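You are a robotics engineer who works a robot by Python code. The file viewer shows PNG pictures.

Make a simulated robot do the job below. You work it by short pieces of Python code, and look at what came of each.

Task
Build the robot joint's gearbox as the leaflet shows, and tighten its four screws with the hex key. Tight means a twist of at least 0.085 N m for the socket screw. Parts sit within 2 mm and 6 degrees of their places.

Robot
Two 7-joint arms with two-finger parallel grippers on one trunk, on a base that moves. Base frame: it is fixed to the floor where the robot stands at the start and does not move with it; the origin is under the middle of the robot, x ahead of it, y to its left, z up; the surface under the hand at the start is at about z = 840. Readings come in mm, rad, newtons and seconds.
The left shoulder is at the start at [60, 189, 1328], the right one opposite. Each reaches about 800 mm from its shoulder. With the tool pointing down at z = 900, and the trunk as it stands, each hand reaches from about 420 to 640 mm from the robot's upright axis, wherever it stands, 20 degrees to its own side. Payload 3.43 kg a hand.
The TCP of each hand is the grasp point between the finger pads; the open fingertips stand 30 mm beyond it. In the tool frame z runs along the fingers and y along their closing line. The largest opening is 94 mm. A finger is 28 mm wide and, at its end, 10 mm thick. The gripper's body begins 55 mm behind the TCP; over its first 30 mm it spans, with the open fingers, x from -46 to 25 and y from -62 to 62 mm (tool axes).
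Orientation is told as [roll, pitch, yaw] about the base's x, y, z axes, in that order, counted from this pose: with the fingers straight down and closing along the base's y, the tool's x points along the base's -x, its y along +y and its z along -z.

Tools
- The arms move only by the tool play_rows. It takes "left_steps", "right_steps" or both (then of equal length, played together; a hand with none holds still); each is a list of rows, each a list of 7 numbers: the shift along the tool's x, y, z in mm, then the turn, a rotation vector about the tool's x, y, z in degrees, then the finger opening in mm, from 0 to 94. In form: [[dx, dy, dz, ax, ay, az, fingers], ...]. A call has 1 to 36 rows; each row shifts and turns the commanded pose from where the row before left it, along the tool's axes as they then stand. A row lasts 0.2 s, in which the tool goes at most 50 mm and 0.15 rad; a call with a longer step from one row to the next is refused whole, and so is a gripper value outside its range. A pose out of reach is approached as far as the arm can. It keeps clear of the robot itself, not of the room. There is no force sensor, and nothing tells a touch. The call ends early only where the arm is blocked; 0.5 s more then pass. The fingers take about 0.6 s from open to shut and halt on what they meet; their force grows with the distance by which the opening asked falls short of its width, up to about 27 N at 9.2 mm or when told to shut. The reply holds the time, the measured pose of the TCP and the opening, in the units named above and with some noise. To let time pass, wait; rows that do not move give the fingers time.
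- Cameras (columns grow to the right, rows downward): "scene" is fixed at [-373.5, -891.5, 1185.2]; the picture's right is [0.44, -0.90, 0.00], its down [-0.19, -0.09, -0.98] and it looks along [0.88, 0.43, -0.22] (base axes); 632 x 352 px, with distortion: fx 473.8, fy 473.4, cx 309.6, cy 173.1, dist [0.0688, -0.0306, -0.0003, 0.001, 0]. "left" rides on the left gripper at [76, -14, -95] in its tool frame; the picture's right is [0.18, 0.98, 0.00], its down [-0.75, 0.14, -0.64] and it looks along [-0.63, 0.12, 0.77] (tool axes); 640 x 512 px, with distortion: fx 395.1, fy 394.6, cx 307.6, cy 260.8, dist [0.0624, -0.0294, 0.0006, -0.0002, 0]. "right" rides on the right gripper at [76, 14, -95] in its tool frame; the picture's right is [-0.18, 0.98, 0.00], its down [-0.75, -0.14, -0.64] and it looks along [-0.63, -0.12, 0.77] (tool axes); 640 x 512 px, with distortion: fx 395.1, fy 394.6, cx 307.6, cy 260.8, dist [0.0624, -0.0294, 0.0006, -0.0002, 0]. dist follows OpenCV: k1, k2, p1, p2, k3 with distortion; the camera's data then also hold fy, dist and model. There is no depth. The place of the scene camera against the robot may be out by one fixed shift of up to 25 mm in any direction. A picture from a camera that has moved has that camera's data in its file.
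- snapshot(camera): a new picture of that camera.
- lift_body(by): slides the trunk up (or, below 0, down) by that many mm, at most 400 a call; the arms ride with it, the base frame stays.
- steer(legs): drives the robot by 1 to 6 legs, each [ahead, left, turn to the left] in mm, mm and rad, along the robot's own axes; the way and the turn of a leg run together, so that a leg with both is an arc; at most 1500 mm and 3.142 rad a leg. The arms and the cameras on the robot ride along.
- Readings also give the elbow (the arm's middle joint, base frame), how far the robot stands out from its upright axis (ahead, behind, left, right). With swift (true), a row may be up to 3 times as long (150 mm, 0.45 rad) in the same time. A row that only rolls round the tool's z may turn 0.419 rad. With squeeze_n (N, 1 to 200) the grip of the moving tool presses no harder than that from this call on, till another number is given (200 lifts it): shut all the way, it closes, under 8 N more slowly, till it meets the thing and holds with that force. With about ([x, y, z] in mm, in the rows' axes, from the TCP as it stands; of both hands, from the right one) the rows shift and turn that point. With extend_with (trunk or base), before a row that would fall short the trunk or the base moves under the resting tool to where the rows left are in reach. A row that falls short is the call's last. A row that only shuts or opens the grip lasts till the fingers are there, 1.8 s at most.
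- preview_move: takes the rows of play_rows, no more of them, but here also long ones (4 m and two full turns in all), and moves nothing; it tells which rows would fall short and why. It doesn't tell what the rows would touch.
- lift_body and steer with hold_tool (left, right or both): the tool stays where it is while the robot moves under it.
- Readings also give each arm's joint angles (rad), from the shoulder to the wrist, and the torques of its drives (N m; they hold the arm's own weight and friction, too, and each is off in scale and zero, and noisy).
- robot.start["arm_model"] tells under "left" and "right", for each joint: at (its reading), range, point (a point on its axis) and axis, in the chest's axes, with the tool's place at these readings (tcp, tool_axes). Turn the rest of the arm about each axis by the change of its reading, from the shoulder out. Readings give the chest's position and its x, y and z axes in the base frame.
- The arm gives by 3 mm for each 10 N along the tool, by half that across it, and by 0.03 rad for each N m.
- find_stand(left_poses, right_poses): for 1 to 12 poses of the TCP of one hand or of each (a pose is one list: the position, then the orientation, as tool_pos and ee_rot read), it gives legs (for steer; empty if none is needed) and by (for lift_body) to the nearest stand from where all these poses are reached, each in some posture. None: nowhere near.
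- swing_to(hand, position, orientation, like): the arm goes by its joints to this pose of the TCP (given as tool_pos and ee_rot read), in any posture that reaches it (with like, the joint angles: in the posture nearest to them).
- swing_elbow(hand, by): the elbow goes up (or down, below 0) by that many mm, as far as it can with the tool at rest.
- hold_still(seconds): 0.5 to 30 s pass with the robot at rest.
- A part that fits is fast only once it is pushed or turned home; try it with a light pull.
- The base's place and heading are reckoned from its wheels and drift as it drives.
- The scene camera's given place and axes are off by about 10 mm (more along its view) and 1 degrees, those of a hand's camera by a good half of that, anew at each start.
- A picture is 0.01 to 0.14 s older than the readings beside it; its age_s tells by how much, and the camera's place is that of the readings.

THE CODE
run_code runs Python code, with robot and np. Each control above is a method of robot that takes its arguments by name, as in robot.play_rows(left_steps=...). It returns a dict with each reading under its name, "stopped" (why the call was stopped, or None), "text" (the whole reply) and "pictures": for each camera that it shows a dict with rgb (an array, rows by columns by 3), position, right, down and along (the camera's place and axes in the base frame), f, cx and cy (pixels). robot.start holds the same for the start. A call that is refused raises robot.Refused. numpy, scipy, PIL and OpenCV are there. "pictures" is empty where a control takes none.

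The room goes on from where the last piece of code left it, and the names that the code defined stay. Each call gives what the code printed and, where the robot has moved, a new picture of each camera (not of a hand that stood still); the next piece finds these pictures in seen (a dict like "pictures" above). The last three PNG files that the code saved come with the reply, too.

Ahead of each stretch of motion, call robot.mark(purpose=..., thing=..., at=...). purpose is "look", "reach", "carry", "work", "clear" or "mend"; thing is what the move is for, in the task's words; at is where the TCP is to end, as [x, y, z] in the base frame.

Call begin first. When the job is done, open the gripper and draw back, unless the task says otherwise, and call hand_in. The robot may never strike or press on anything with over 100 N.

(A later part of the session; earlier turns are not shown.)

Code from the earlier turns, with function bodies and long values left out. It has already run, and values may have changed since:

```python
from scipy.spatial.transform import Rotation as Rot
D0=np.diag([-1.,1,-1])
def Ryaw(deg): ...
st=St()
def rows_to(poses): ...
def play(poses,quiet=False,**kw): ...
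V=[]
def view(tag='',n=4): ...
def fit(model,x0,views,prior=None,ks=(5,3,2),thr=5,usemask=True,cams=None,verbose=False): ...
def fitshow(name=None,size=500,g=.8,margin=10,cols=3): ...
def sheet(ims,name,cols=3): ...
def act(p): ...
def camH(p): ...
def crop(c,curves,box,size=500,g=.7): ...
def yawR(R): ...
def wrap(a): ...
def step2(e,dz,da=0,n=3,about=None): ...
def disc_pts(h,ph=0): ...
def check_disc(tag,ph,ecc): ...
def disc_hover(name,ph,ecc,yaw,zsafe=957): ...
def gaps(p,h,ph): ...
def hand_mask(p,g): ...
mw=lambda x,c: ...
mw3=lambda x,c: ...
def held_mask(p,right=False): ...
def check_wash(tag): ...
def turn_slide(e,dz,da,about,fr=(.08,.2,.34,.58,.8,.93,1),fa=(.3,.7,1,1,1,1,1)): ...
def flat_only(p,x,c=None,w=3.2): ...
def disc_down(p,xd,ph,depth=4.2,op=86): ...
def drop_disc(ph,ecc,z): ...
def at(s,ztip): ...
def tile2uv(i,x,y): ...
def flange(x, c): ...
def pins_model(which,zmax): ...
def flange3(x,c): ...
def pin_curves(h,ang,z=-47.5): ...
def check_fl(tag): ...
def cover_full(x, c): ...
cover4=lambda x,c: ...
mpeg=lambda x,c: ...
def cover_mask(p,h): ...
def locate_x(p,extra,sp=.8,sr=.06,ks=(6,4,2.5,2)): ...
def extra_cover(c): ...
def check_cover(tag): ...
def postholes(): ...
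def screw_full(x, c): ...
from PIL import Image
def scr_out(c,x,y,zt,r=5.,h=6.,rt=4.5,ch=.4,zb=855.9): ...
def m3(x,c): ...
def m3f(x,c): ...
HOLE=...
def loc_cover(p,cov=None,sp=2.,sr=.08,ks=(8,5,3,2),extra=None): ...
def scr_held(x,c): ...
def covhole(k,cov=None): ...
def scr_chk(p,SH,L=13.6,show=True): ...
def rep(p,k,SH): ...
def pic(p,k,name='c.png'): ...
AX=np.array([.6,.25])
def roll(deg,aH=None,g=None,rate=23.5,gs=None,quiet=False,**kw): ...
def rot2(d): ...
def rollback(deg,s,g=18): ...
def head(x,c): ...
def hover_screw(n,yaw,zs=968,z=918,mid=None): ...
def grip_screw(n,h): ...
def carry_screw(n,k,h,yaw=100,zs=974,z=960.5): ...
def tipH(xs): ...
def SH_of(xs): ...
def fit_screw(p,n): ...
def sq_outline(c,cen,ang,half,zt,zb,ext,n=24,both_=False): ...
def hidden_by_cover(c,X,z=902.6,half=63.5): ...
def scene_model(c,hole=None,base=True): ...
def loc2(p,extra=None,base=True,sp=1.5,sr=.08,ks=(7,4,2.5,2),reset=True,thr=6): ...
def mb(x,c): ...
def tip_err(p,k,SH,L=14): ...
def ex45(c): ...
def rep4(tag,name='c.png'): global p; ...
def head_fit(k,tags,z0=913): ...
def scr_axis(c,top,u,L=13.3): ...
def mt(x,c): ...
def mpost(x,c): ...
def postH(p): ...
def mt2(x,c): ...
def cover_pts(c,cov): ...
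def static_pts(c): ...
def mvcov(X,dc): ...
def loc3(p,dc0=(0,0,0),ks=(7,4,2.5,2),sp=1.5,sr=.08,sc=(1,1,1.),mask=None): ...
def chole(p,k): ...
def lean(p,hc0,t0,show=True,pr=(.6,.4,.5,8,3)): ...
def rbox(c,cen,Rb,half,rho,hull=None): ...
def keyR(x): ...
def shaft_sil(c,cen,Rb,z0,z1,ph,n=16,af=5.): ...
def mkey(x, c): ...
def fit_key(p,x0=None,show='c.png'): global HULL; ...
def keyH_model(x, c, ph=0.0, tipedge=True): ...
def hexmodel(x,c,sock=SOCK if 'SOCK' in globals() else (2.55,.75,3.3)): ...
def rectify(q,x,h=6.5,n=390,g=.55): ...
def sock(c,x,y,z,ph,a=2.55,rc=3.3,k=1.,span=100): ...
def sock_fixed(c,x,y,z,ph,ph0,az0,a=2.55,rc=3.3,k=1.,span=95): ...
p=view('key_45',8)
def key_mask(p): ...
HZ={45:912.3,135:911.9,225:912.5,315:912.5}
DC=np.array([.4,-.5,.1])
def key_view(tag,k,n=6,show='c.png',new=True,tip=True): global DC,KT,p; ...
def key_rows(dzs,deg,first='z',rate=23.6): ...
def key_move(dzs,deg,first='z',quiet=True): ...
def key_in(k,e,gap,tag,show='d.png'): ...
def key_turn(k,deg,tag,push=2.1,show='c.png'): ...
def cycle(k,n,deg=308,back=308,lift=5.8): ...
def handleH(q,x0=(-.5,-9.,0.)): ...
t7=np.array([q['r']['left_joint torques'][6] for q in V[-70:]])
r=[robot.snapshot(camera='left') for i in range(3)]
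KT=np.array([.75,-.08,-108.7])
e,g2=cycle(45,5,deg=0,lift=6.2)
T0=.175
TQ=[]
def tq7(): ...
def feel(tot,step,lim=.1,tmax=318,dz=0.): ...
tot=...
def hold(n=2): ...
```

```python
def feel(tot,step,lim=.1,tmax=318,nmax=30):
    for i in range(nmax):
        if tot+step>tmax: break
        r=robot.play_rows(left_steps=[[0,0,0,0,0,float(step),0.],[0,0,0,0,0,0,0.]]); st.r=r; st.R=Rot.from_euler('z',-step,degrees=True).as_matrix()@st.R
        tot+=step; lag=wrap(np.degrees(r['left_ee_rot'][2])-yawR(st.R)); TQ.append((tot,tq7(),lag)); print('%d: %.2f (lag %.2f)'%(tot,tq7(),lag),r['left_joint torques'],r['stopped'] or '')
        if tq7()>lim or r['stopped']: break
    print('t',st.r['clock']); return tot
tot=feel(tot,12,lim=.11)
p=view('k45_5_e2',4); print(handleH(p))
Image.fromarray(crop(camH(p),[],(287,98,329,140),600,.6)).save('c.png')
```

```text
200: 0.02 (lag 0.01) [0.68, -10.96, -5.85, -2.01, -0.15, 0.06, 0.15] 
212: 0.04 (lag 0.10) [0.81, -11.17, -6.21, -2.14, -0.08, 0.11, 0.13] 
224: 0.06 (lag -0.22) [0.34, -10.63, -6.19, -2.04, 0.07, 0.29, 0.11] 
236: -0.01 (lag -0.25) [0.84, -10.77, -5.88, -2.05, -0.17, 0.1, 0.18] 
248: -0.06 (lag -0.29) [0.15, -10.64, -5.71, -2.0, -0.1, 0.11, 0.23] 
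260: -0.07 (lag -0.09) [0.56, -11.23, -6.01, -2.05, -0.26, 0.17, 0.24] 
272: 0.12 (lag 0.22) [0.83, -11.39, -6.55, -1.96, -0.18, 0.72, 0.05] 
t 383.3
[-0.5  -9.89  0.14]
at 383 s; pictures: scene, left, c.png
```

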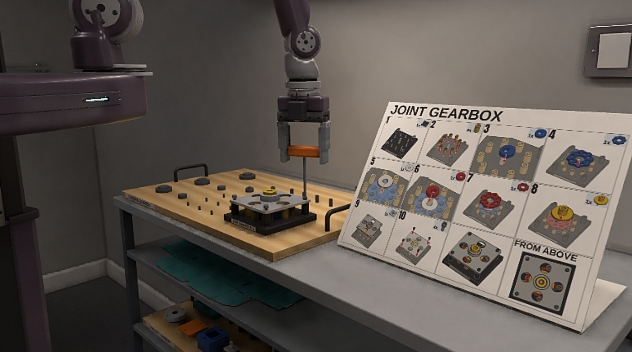

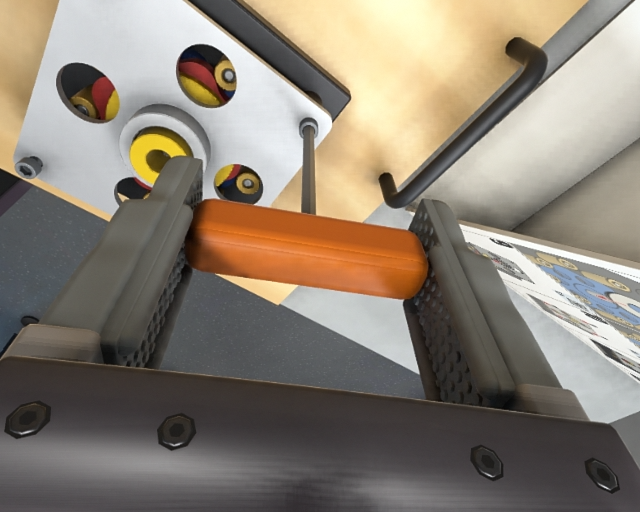

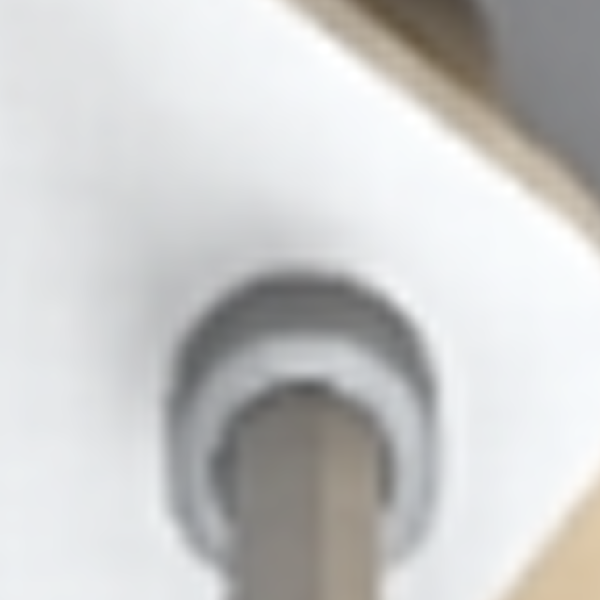

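```python
tot=feel(tot,8,lim=.16,nmax=3)
p=view('k45_5_e3',4); print(handleH(p))
Image.fromarray(crop(camH(p),[],(287,98,329,140),600,.6)).save('c.png')
```

```text
280: 0.23 (lag 0.42) [0.85, -11.71, -7.24, -2.61, -0.53, 0.25, -0.06] 
t 383.9
[-0.5  -9.91  0.13]
at 384 s; pictures: scene, left, c.png
```

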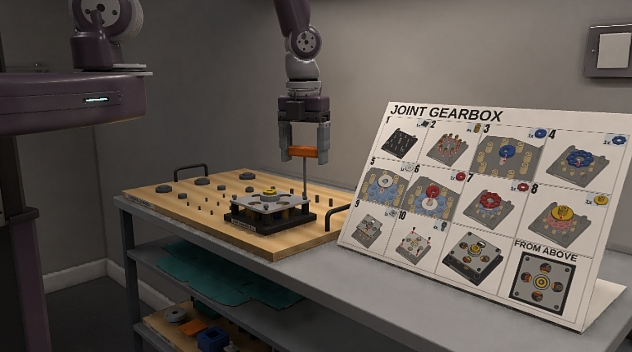

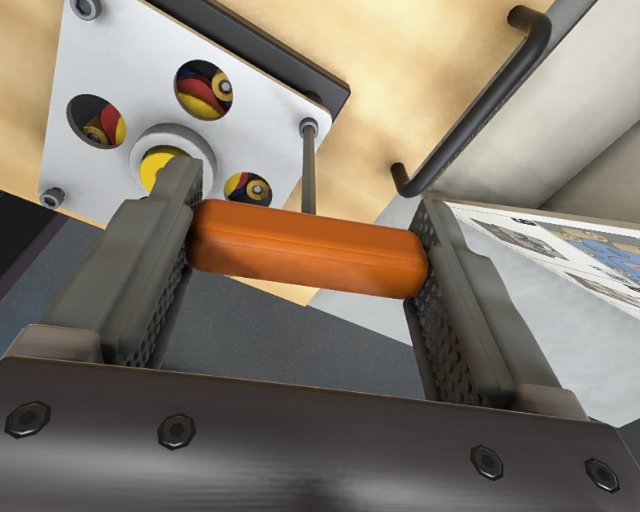

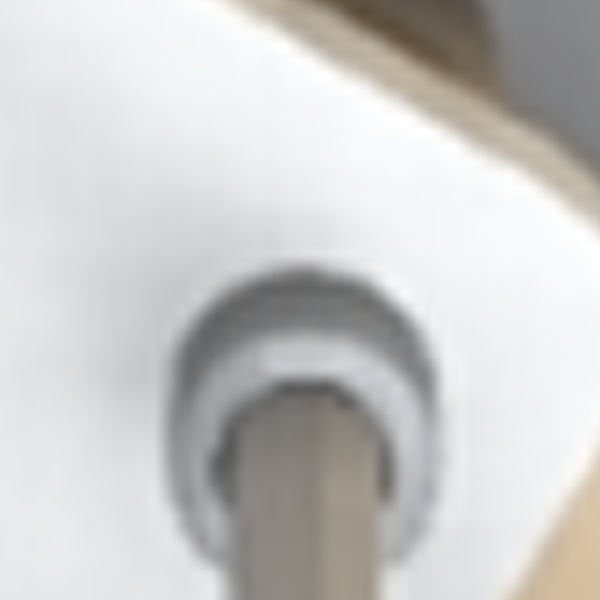

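```python
print(hold(2))
key_mask(p); loc3(p,DC); print(act(p)[0],p['dc'],p['rms'])
```

```text
[1.06, -11.75, -7.31, -2.87, -0.35, 0.03, -0.08] lag 0.30 -2.253
[0.88, -11.89, -7.21, -2.83, -0.46, 0.0, 0.05] lag 0.30 -2.258
0.19
[ 483.4  -469.9  1013.86] [ 0.76 -0.27  0.03] 0.2621770178119846
at 385 s; pictures: scene
```

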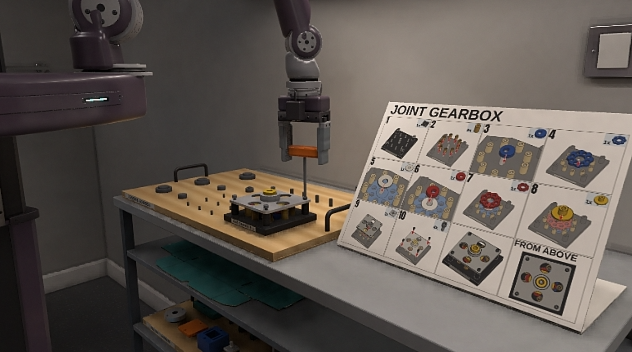

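```python
def key_to(k,yaw,zs=1042,z=1027.5,off=(.2,-1.6)):
    y0=yawR(st.R); y0=y0-360 if y0>110 else y0
    R=Ryaw(yaw); t=HOLE[k]-(R@D0@KT)[:2]-np.array(off); q0=st.p.copy()
    robot.mark(purpose='carry',thing='hex key',at=[t[0],t[1],1018])
    ps=[(q0,Ryaw(y0+5),0),(q0+[0,0,3.5],Ryaw(y0+7),0),(q0+[0,0,8.5],Ryaw(y0+8),0)]
    n=int(np.ceil((yaw-y0-8)/8.4))+1; w=np.ones(n); w[-1]=.4; w[-2]=.8; f=np.cumsum(w)/w.sum(); sm=lambda u:(lambda v:v*v*(3-2*v))(np.clip(u,0,1))
    for u in f:
        zz=q0[2]+8.5+(zs-q0[2]-8.5)*np.sin(np.pi/2*min(1,u/.25))-(zs-z)*sm((u-.78)/.22)
        ps.append((np.r_[q0[:2]+(t-q0[:2])*sm((u-.05)/.82),zz],Ryaw(y0+8+(yaw-y0-8)*u),0))
    rows=rows_to(ps); print(len(rows),np.abs(np.array(rows)[:,5]).max())
    txt=robot.preview_move(left_steps=rows[:3]+rows_to([ps[2]]+ps[4::3]+[ps[-1]])[1:])['text']; print(txt); assert txt.startswith('every row')
    if len(ps)>36: play(ps[:3],quiet=True); ps=ps[3:]
    while len(ps)>36: play(ps[:len(ps)-36],quiet=True); ps=ps[-36:]
    play(ps); print(st.r['left_joint angles'],st.r["left joints allow a turn about the tool's z of"])
SEAT={45:1200+272-8}
HZ[225]=912.4
key_to(225,100)
e,gap=key_view('key_225',225,n=8)
```

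```text
37 8.253012048192794
every row is in reach
t 393.3 cmd [ 420.63 -336.48 1027.5 ] [  0.   0. 100.] meas [421.5, -338.8, 1027.2] [ 0.    0.06 99.75] w 73.2  
[0.801, 0.016, 0.883, 2.15, 0.012, 0.089, 2.515] [6.283, -3.316]
key_225 headH [   1.11    0.15 -113.85] (post [0.97 0.35] n 51 rms 0.21) tip [0.04 0.02] eH [-0.36 -0.23] gap 5.2 a-c [ 0.53 -1.61 -1.25] dc [ 0.41 -0.28 -0.01] rms 0.13 tq [0.73, -6.31, -5.65, -1.4, 0.03, -0.02, 0.19]
at 393 s; pictures: scene, left, c.png
```

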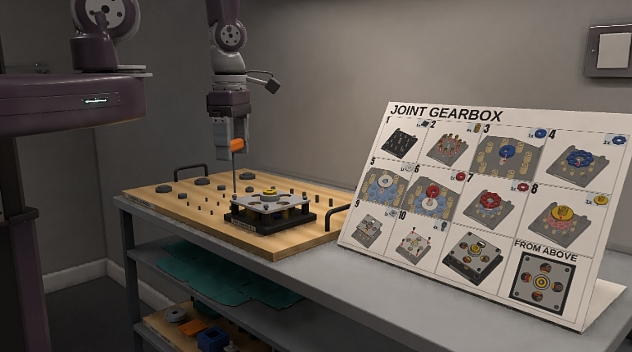

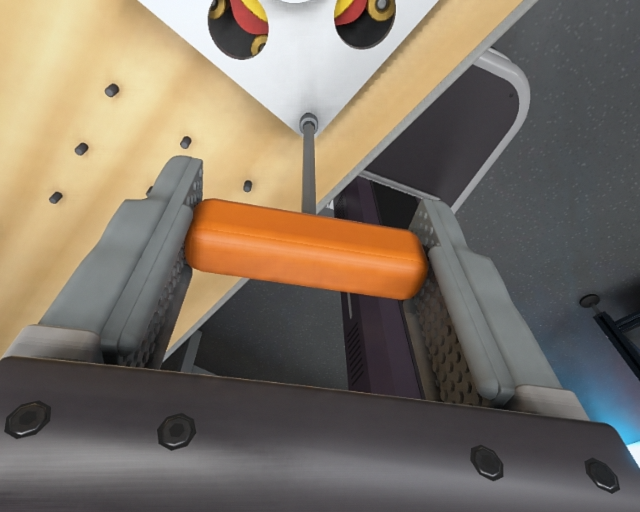

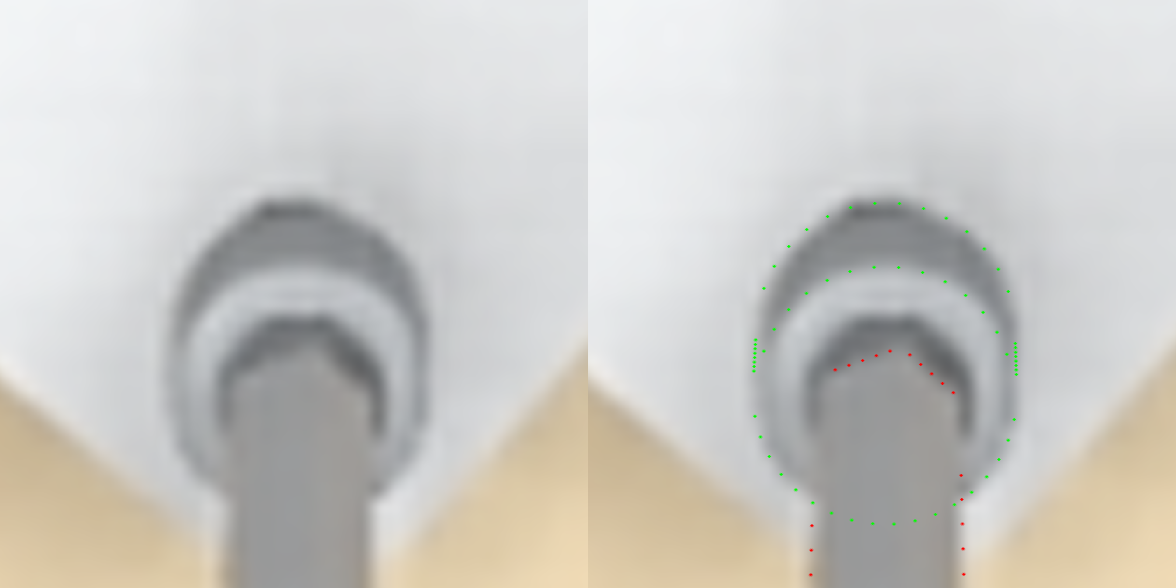

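```python
KT=np.array([.1,.02,-108.7])
def err(): return (act(p)[1]@D0@np.r_[KT[:2]-p['hx'][:2],0])[:2]
step2(.7*err(),gap-1.8)
e,gap=key_view('key_225b',225,tip=False,show='e.png')
if np.linalg.norm(e)<1.0:
    e,g2=key_in(225,e,gap,'k225_1')
```

```text
key_225b headH [  -0.19    0.16 -110.04] (post [-0.11  0.44] n 52 rms 0.27) tip [0.1  0.02] eH [ 0.29 -0.14] gap 1.3 a-c [ 0.87 -1.23 -1.71] dc [ 0.69 -0.35  0.07] rms 0.12 tq [0.55, -6.5, -5.83, -1.5, -0.15, 0.0, 0.22]
k225_1_in headH [   0.02   -0.03 -106.67] (post [0.08 0.18] n 52 rms 0.26) tip [0.1  0.03] eH [0.08 0.05] gap -2.0 a-c [ 0.66 -1.09 -1.14] dc [ 0.64 -0.35  0.12] rms 0.13 tq [0.86, -6.03, -5.84, -1.81, -0.19, 0.07, 0.23]
at 396 s; pictures: scene, left, e.png, d.png
```

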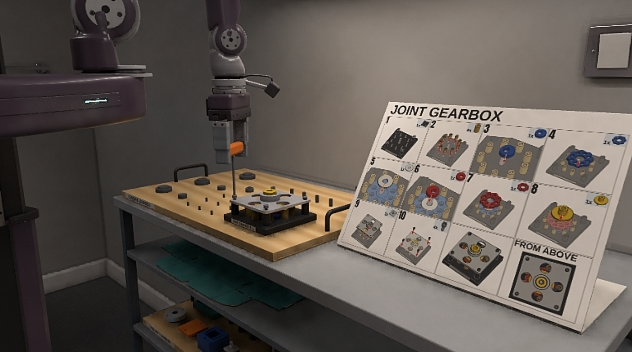

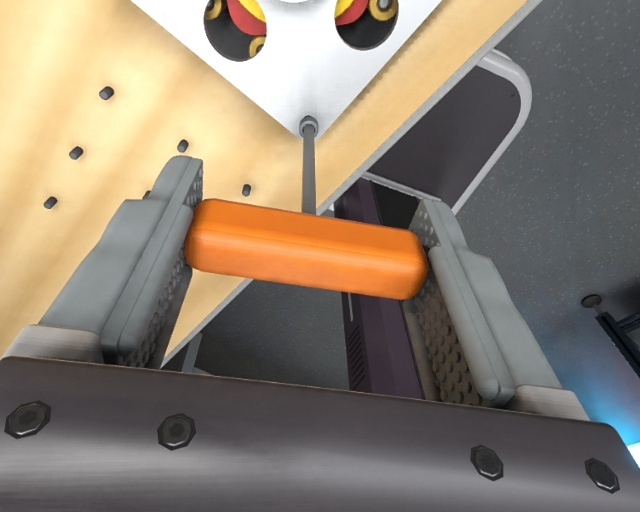

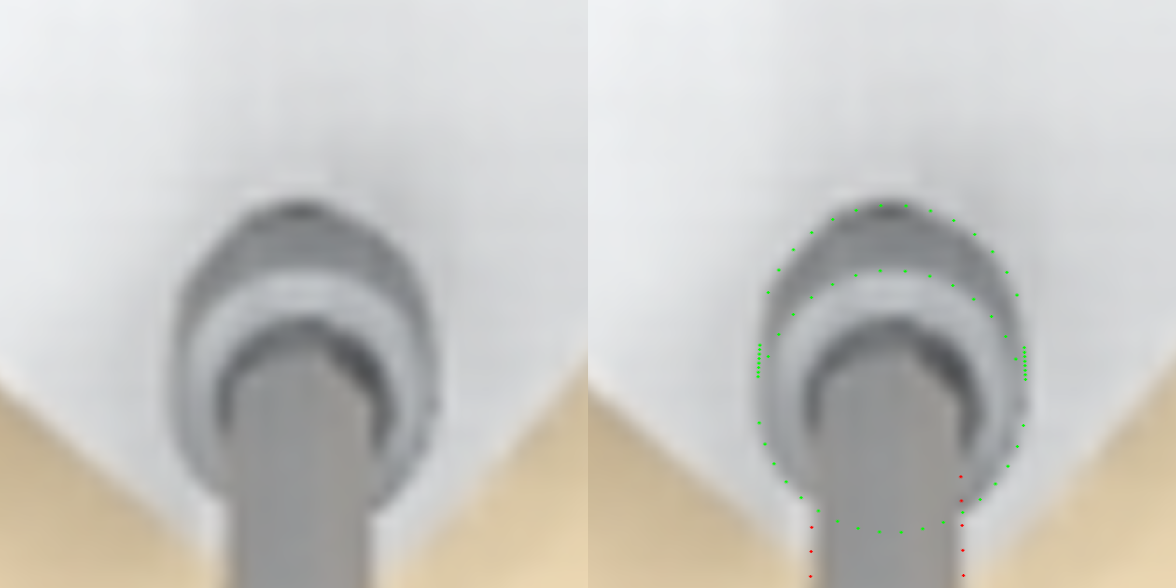

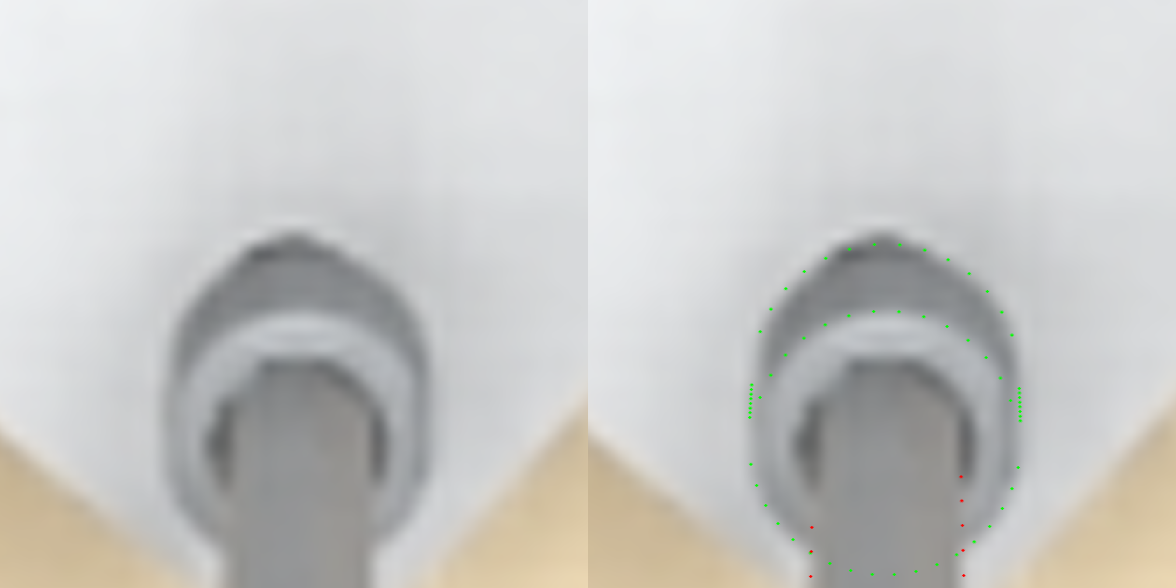

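```python
robot.mark(purpose='work',thing='screw 2',at=[st.p[0],st.p[1],st.p[2]-3])
def upd():
    global KT
    KT=np.array([.5*KT[0]+.5*(p['hx'][0]+.08),p['kx'][1],KT[2]])
def cycle(k,n,deg=308,back=308,lift=6.):
    upd(); key_move([-lift/2]*2,-back)
    e,gap=key_view('k%d_%d_up'%(k,n),k,n=5,tip=False,show=None)
    assert np.linalg.norm(e)<1.7 and gap>.3,'off'
    e,g2=key_in(k,e,gap,'k%d_%d'%(k,n))
    assert g2<-1.5,'not in'
    if deg: return key_turn(k,deg,'k%d_%d'%(k,n),push=3.4+g2+1.5)
    return e,g2
e,gap=key_turn(225,308,'k225_1',push=3.3+g2+2.0)
cycle(225,2,lift=6.4)
```

```text
k225_1_end headH [   0.27    0.1  -105.46] (post [-0.41  0.15] n 45 rms 0.23) tip [0.1 0.1] eH [-0.17 -0.08] gap -3.2 a-c [ 0.16 -0.74  0.09] dc [-0.65 -0.4  -0.5 ] rms 0.24 tq [0.81, -5.83, -5.12, -1.39, -0.14, 0.17, 0.15]
TCP z 1017.03  head by key 911.43  head by count 911.57 yaw [ -0.11   0.   151.83]
k225_2_up headH [   1.34    0.74 -111.19] (post [1.71 1.25] n 49 rms 0.22) tip [0.22 0.08] eH [-1.12 -0.64] gap 2.5 a-c [ 2.15 -2.86 -0.58] dc [ 1.15 -0.61  0.25] rms 0.15 tq [0.19, -7.49, -5.27, -1.34, -0.07, 0.01, 0.17]
k225_2_in headH [   0.26    0.27 -105.75] (post [0.31 0.49] n 44 rms 0.29) tip [0.22 0.09] eH [-0.04 -0.17] gap -3.0 a-c [ 1.96 -2.3  -0.94] dc [ 0.67 -0.43  0.08] rms 0.13 tq [0.72, -7.38, -6.04, -1.63, -0.11, -0.26, 0.17]
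k225_2_end headH [   0.05    0.1  -105.17] (post [-0.12  0.5 ] n 45 rms 0.27) tip [0.22 0.21] eH [0.17 0.  ] gap -3.5 a-c [ 1.62 -1.07 -0.4 ] dc [ 0.13 -0.19 -0.31] rms 0.27 tq [-0.04, -7.03, -4.76, -0.28, 1.8, 0.2, -0.73]
TCP z 1015.91  head by key 910.31  head by count 910.73 yaw [  0.29  -0.34 151.6 ]
at 408 s; pictures: scene, left, d.png, c.png
```

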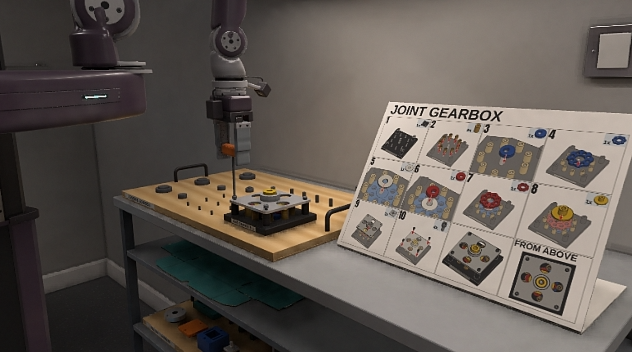

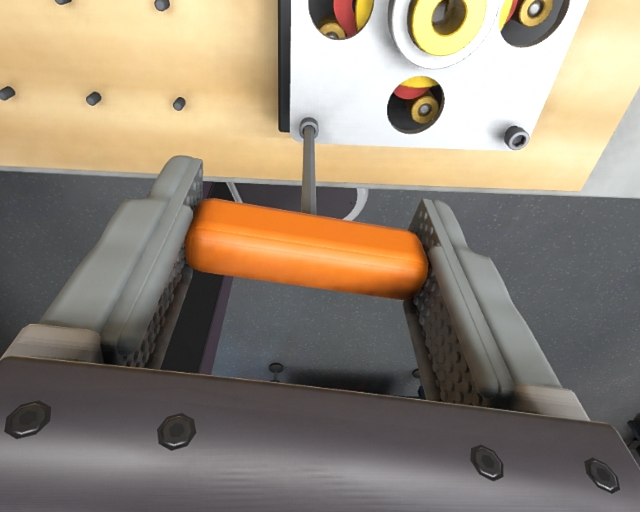

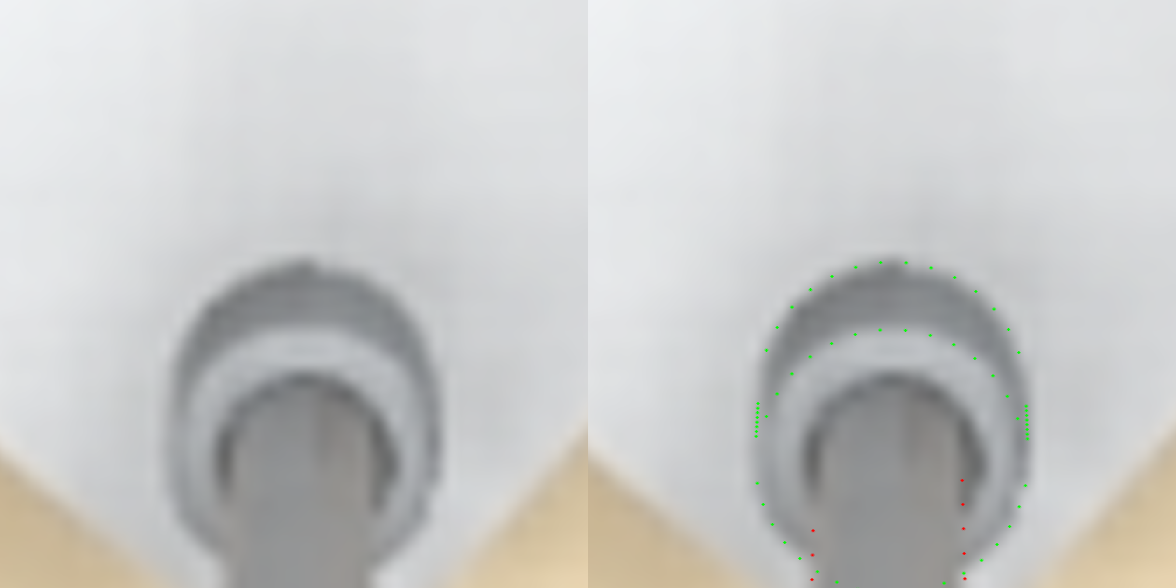

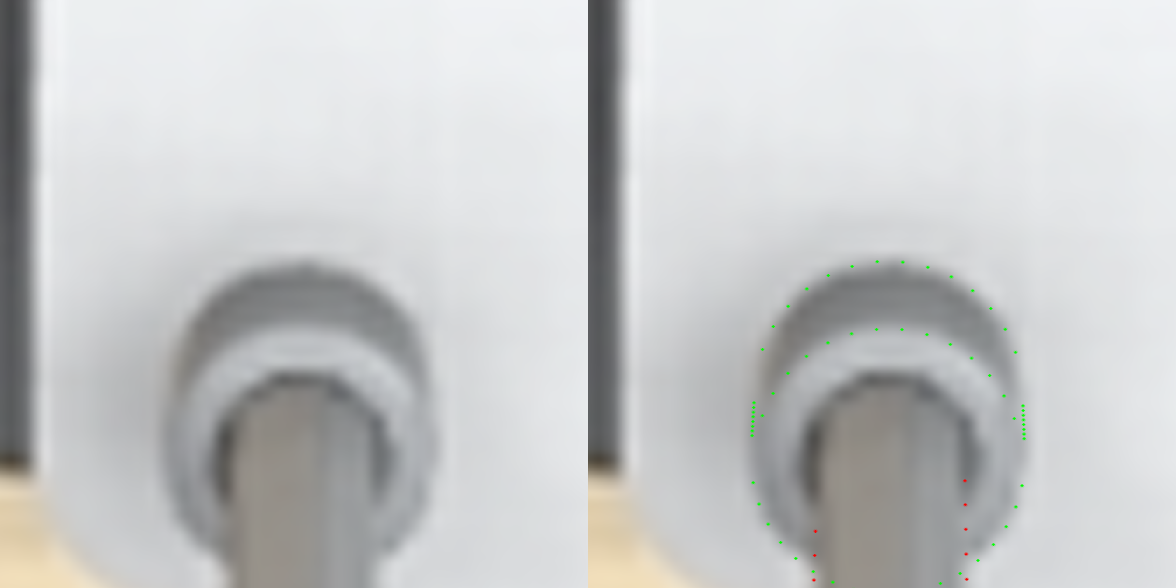

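```python
print(handleH(p),st.r['left_joint angles'])
cycle(225,3)
cycle(225,4)
print(handleH(p),st.r['left_joint angles'])
```

```text
[-0.5  -9.85  0.1 ] [0.805, 0.321, 0.59, 2.316, -0.061, -0.084, -2.794]
k225_3_up headH [   0.17   -0.21 -110.32] (post [1.27 0.25] n 52 rms 0.25) tip [0.18 0.19] eH [0.01 0.42] gap 1.6 a-c [ 1.27 -3.13 -1.25] dc [ 1.86 -1.02  0.69] rms 0.24 tq [0.17, -6.92, -5.57, -1.07, -0.07, -0.01, 0.21]
k225_3_in headH [   0.11   -0.01 -107.33] (post [0.17 0.19] n 52 rms 0.23) tip [0.18 0.21] eH [0.07 0.22] gap -1.4 a-c [ 0.78 -2.31 -0.02] dc [ 0.61 -0.43  0.07] rms 0.12 tq [0.0, -6.84, -5.64, -1.26, 0.0, 0.13, 0.23]
Traceback (most recent call last):
  File "code206", line 2, in <module>
    cycle(225,3)
    ~~~~~^^^^^^^
  File "code205", line 10, in cycle
    assert g2<-1.5,'not in'
           ^^^^^^^
AssertionError: not in
at 412 s; pictures: scene, left, d.png
```

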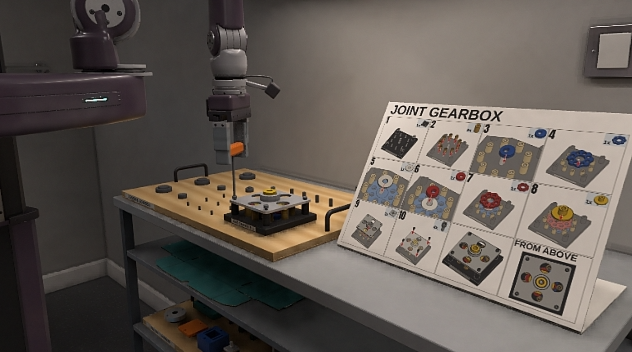

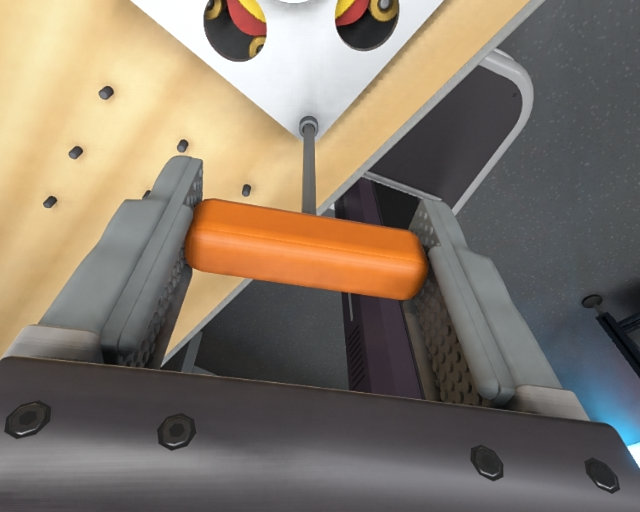

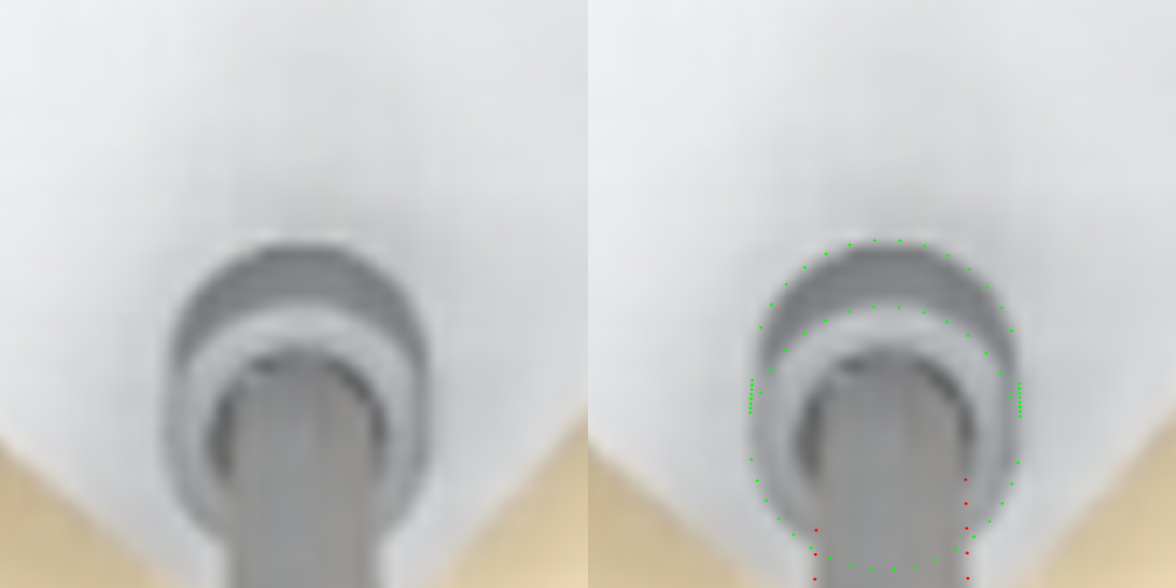

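```python
def cycle(k,n,deg=308,back=308,lift=6.):
    upd(); key_move([-lift/2]*2,-back)
    e,gap=key_view('k%d_%d_up'%(k,n),k,n=5,tip=False,show=None); j2=st.r['left_joint torques'][1]
    assert np.linalg.norm(e)<1.7 and gap>.3,'off'
    e,g2=key_in(k,e,gap,'k%d_%d'%(k,n))
    assert g2<-1.6 or (g2<-1.1 and st.r['left_joint torques'][1]-j2<.7),'not in'
    if deg: return key_turn(k,deg,'k%d_%d'%(k,n),push=3.4+g2+1.3)
    return e,g2
key_turn(225,308,'k225_3',push=3.3)
cycle(225,4)
print(handleH(p),st.r['left_joint angles'])
```

```text
k225_3_end headH [   0.63    0.31 -105.25] (post [0.11 0.38] n 44 rms 0.29) tip [0.18 0.29] eH [-0.46 -0.09] gap -3.4 a-c [ 1.17 -1.14  0.37] dc [-0.49 -0.43 -0.46] rms 0.23 tq [0.89, -5.86, -4.91, -1.4, -0.13, 0.16, 0.14]
TCP z 1015.15  head by key 909.55  head by count 909.90 yaw [  0.     0.23 151.72]
k225_4_up headH [   0.25   -0.06 -109.9 ] (post [0.48 0.21] n 51 rms 0.24) tip [ 0.45 -0.43] eH [0.19 0.35] gap 1.2 a-c [ 1.   -1.9  -0.98] dc [ 0.85 -0.52  0.18] rms 0.13 tq [0.44, -6.26, -6.39, -1.97, -0.05, -0.04, 0.16]
k225_4_in headH [   0.59   -0.2  -106.4 ] (post [ 0.74 -0.17] n 51 rms 0.27) tip [ 0.45 -0.43] eH [-0.15  0.49] gap -2.3 a-c [ 0.87 -2.56 -0.68] dc [ 0.54 -0.55  0.07] rms 0.15 tq [0.29, -6.28, -7.09, -2.67, -0.05, -0.31, 0.16]
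k225_4_end headH [   0.65    0.07 -105.39] (post [0.66 0.05] n 42 rms 0.26) tip [0.45 0.05] eH [-0.21  0.23] gap -3.3 a-c [ 1.3  -1.38 -0.13] dc [ 0.38 -0.7  -0.1 ] rms 0.28 tq [0.78, -5.77, -4.76, -0.49, 0.0, 0.41, 0.2]
TCP z 1014.46  head by key 908.86  head by count 909.07 yaw [  0.29   0.17 151.55]
[-0.5  -9.63  0.12] [0.806, 0.131, 0.824, 2.183, -1.225, -0.005, -1.63]
at 424 s; pictures: scene, left, d.png, c.png
```

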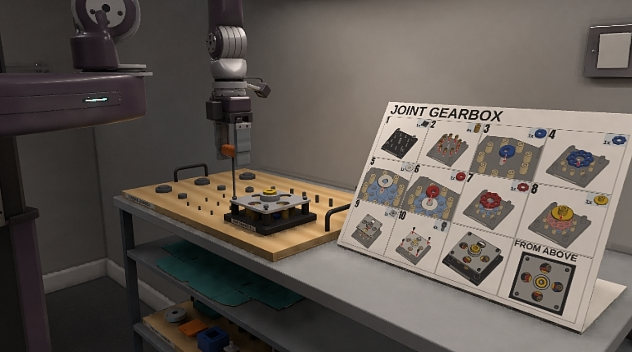

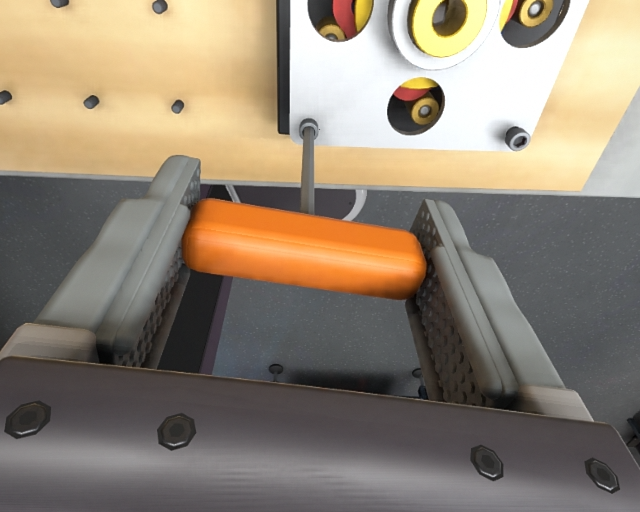

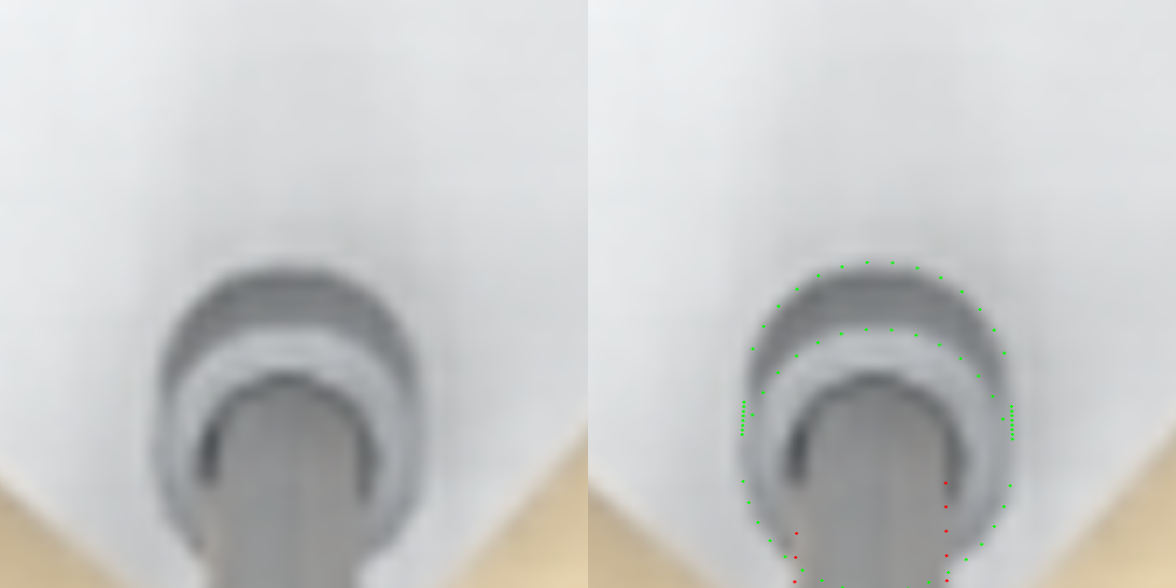

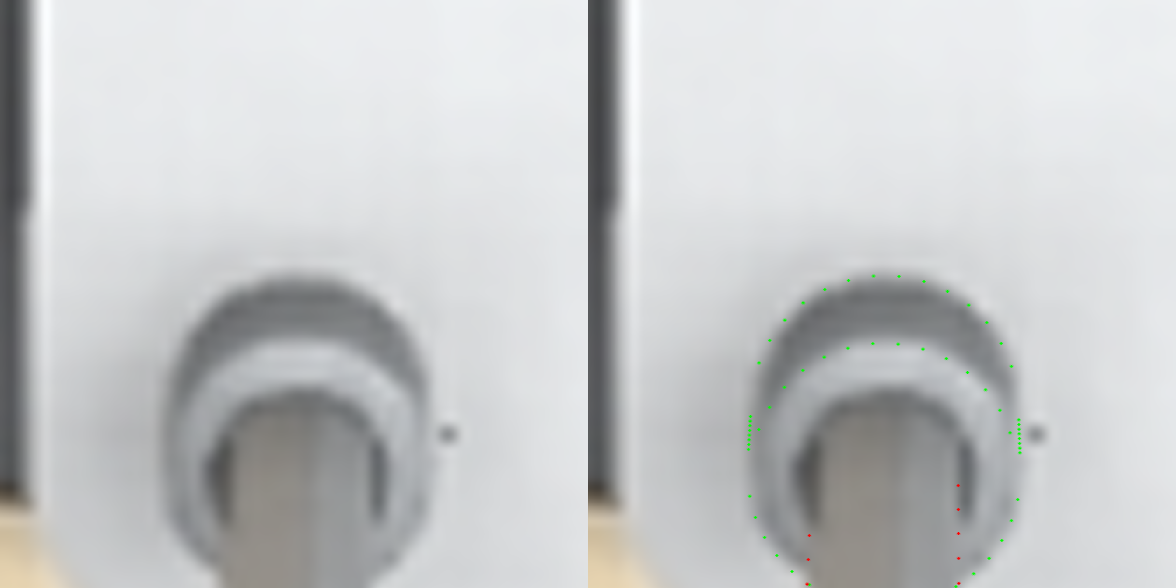

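```python
_kv=key_view
def key_view(tag,k,n=6,show='c.png',new=True,tip=True):
    global KT
    e,gap=_kv(tag,k,n,show,new,tip); KT=np.array([KT[0],p['kx'][1],KT[2]]); return err(),gap
def finish(k,n,first=225,lift=6.2):
    e,g2=cycle(k,n,deg=0,lift=lift)
    r=robot.play_rows(left_steps=key_rows([3.4+g2+1.4],first)+[[0,0,0,0,0,0,0.]],about=[-float(KT[0]-AX[0]),float(KT[1]-AX[1]),0.])
    Rz=Rot.from_euler('z',-first,degrees=True).as_matrix(); A=st.R@D0@np.r_[KT[:2]-AX,0]; st.p=st.p+A-Rz@A-[0,0,3.4+g2+1.4]; st.R=Rz@st.R; st.r=r
    print(first,'%.2f'%tq7(),'lag %.2f'%wrap(np.degrees(r['left_ee_rot'][2])-yawR(st.R)),r['left_joint torques'],r['left_joint angles'])
    return first
tot=finish(225,5)
if tq7()<.11: tot=feel(tot,14,lim=.1)
p=view('k225_5_e',4); print(handleH(p),st.r['left_joint angles'])
```

```text
k225_5_up headH [   1.37    0.03 -109.77] (post [1.54 0.2 ] n 52 rms 0.26) tip [0.59 0.3 ] eH [-0.78  0.03] gap 1.1 a-c [ 1.13 -2.94 -1.94] dc [ 0.81 -0.52  0.15] rms 0.14 tq [0.67, -6.83, -6.22, -1.47, -0.06, 0.14, 0.16]
k225_5_in headH [   0.03    0.46 -107.68] (post [0.01 0.65] n 52 rms 0.25) tip [0.59 0.3 ] eH [ 0.56 -0.16] gap -1.0 a-c [ 1.23 -1.97 -0.36] dc [ 0.58 -0.38  0.04] rms 0.13 tq [0.74, -6.34, -5.92, -1.77, -0.06, -0.06, 0.21]
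Traceback (most recent call last):
  File "code208", line 11, in <module>
    tot=finish(225,5)
  File "code208", line 6, in finish
    e,g2=cycle(k,n,deg=0,lift=lift)
         ~~~~~^^^^^^^^^^^^^^^^^^^^^
  File "code207", line 6, in cycle
    assert g2<-1.6 or (g2<-1.1 and st.r['left_joint torques'][1]-j2<.7),'not in'
           ^^^^^^^^^^^^^^^^^^^^^^^^^^^^^^^^^^^^^^^^^^^^^^^^^^^^^^^^^^^^
AssertionError: not in
at 429 s; pictures: scene, left, d.png
```

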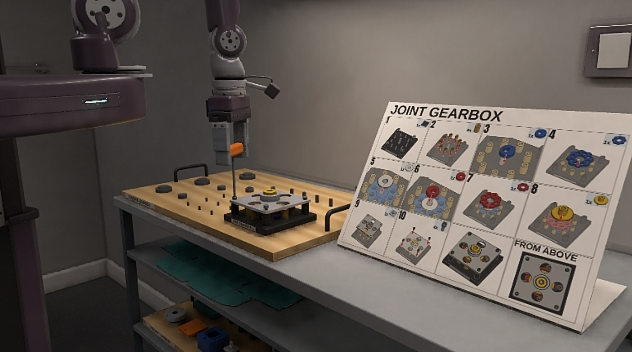

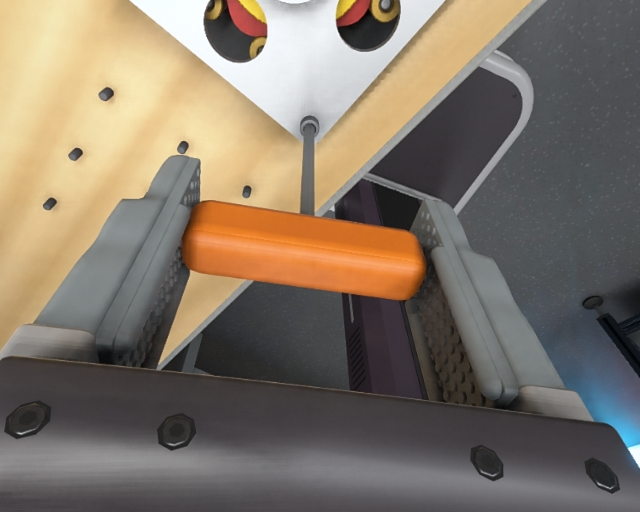

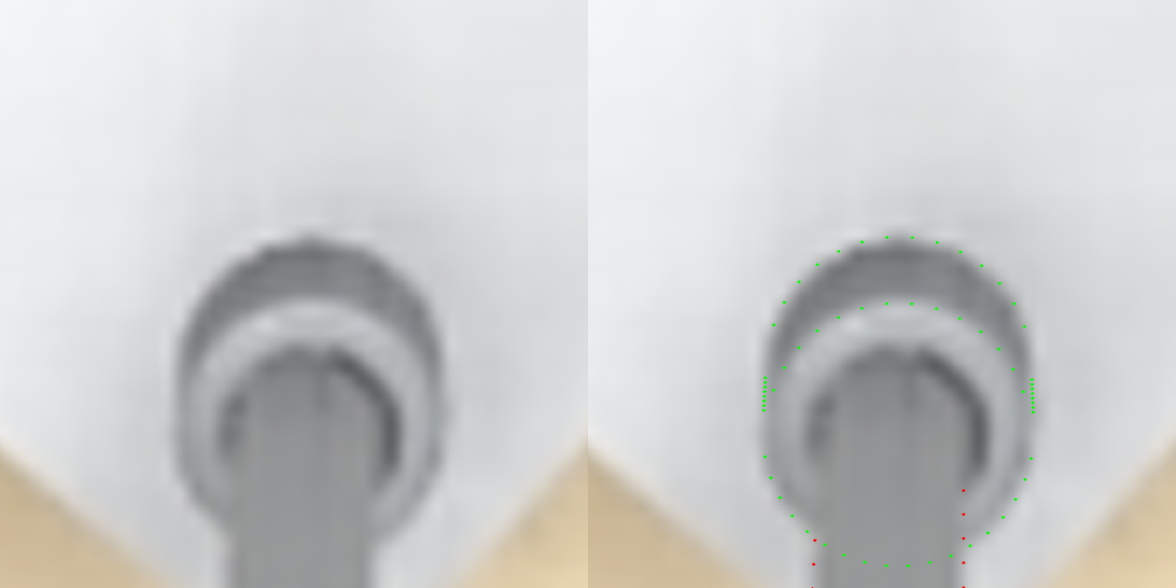

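```python
print(st.p,yawR(st.R),st.g,KT,HZ)
step2(.5*err(),1.8,n=2)
e,g2=key_view('k225_5_in2',225,n=5,tip=False,show='d.png')
```

```text
[ 420.11 -335.22 1017.11] 100.0 0 [   0.59    0.3  -108.7 ] {45: 908.9999999999999, 135: 911.9, 225: 909.0666666666665, 315: 912.5}
k225_5_in2 headH [  -0.14    0.12 -105.77] (post [-0.05  0.26] n 52 rms 0.30) tip [0.59 0.33] eH [0.72 0.18] gap -2.9 a-c [ 0.76 -1.64 -0.47] dc [ 0.64 -0.45  0.09] rms 0.11 tq [0.49, -6.47, -6.14, -1.47, -0.18, 0.07, 0.25]
at 429 s; pictures: scene, d.png
```

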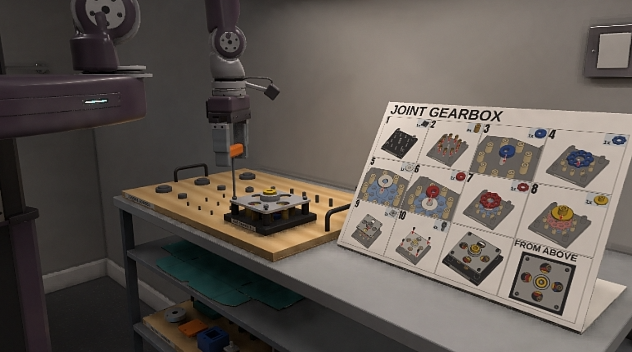

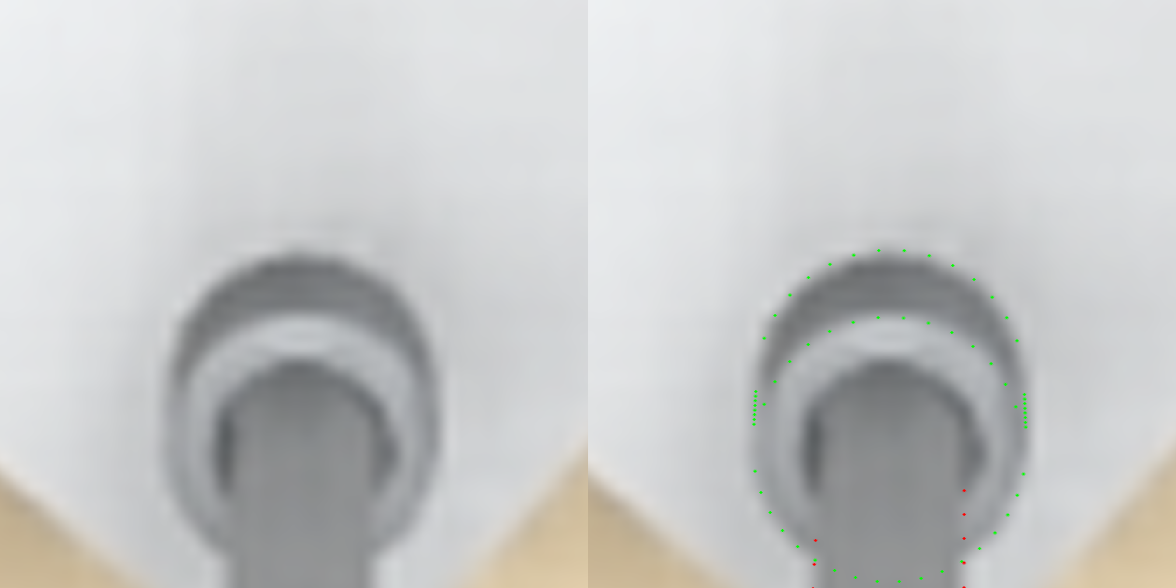

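```python
KT=np.array([.15,.28,-108.7])
def last_stroke(g2,first=225):
    dz=3.4+g2+1.4
    r=robot.play_rows(left_steps=key_rows([dz],first)+[[0,0,0,0,0,0,0.]],about=[-float(KT[0]-AX[0]),float(KT[1]-AX[1]),0.])
    Rz=Rot.from_euler('z',-first,degrees=True).as_matrix(); A=st.R@D0@np.r_[KT[:2]-AX,0]; st.p=st.p+A-Rz@A-[0,0,dz]; st.R=Rz@st.R; st.r=r
    print(first,'%.2f'%tq7(),'lag %.2f'%wrap(np.degrees(r['left_ee_rot'][2])-yawR(st.R)),r['left_joint torques'],r['left_joint angles'],r['stopped'] or '')
    return first
tot=last_stroke(g2)
if tq7()<.11: tot=feel(tot,14,lim=.1)
p=view('k225_5_e',4); print(handleH(p),st.r['left_joint angles'])
```

```text
225 0.00 lag -0.31 [0.5, -6.68, -4.7, -1.22, -0.13, 0.14, 0.17] [0.801, 0.148, 0.808, 2.187, -0.667, -0.003, -0.733] 
239: -0.04 (lag -0.29) [0.18, -6.1, -5.26, -0.9, -0.06, 0.24, 0.21] 
253: 0.08 (lag 0.13) [0.37, -6.65, -4.67, -0.54, -0.18, -0.03, 0.09] 
267: 0.23 (lag 0.04) [0.6, -6.26, -5.35, -1.22, -0.29, 0.17, -0.06] 
t 434.5
[-0.5  -9.15  0.79] [0.798, 0.152, 0.805, 2.185, -1.028, 0.002, -1.094]
at 435 s; pictures: scene, left
```

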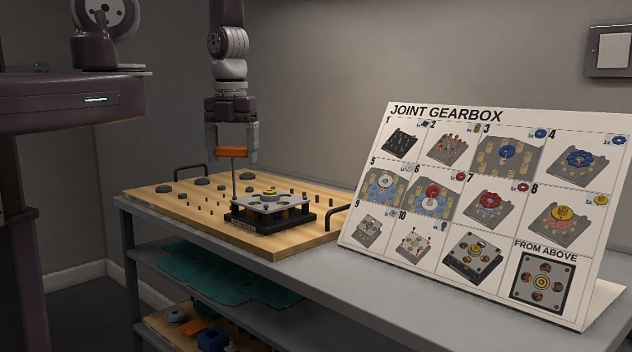

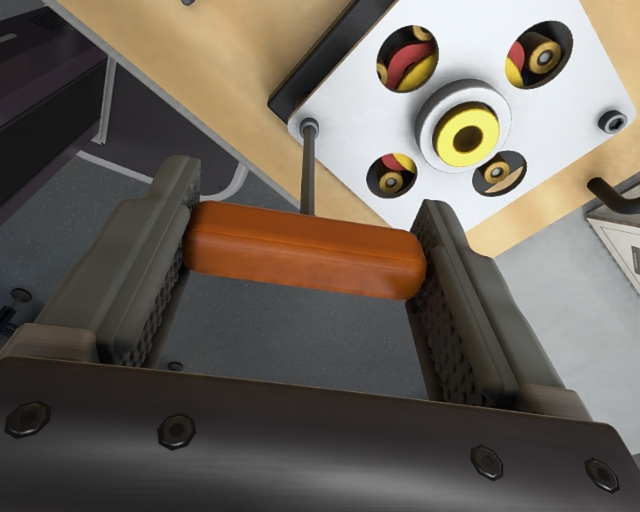

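```python
print(hold(2))
key_mask(p); loc3(p,(.5,-.3,0)); print(act(p)[0],p['dc'],p['rms'],p['n'])
x=fit(head,[*HOLE[45],908.8],[p],prior=[.15,.15,3],ks=(4,2.5,1.5),thr=3); print('S4 head',x,fit.sd,fit.rms)
a=fitshow(None,600,.6,12)
sheet(a+[crop(camH(p),[],(287,106,329,148),600,.6)],'c.png',2)
```

```text
[0.42, -6.89, -4.94, -1.18, -0.21, 0.23, 0.02] lag 0.04 -1.094
[0.55, -6.58, -5.63, -1.25, -0.2, 0.1, 0.03] lag -0.02 -1.094
0.15
[ 421.24 -337.34 1013.84] [ 0.8  -0.61  0.14] 0.3068293690757044 (32, 238)
S4 head [ 483.33 -470.31  909.  ] [0.03 0.15 0.18] 0.21700574729935374
at 436 s; pictures: scene, c.png
```

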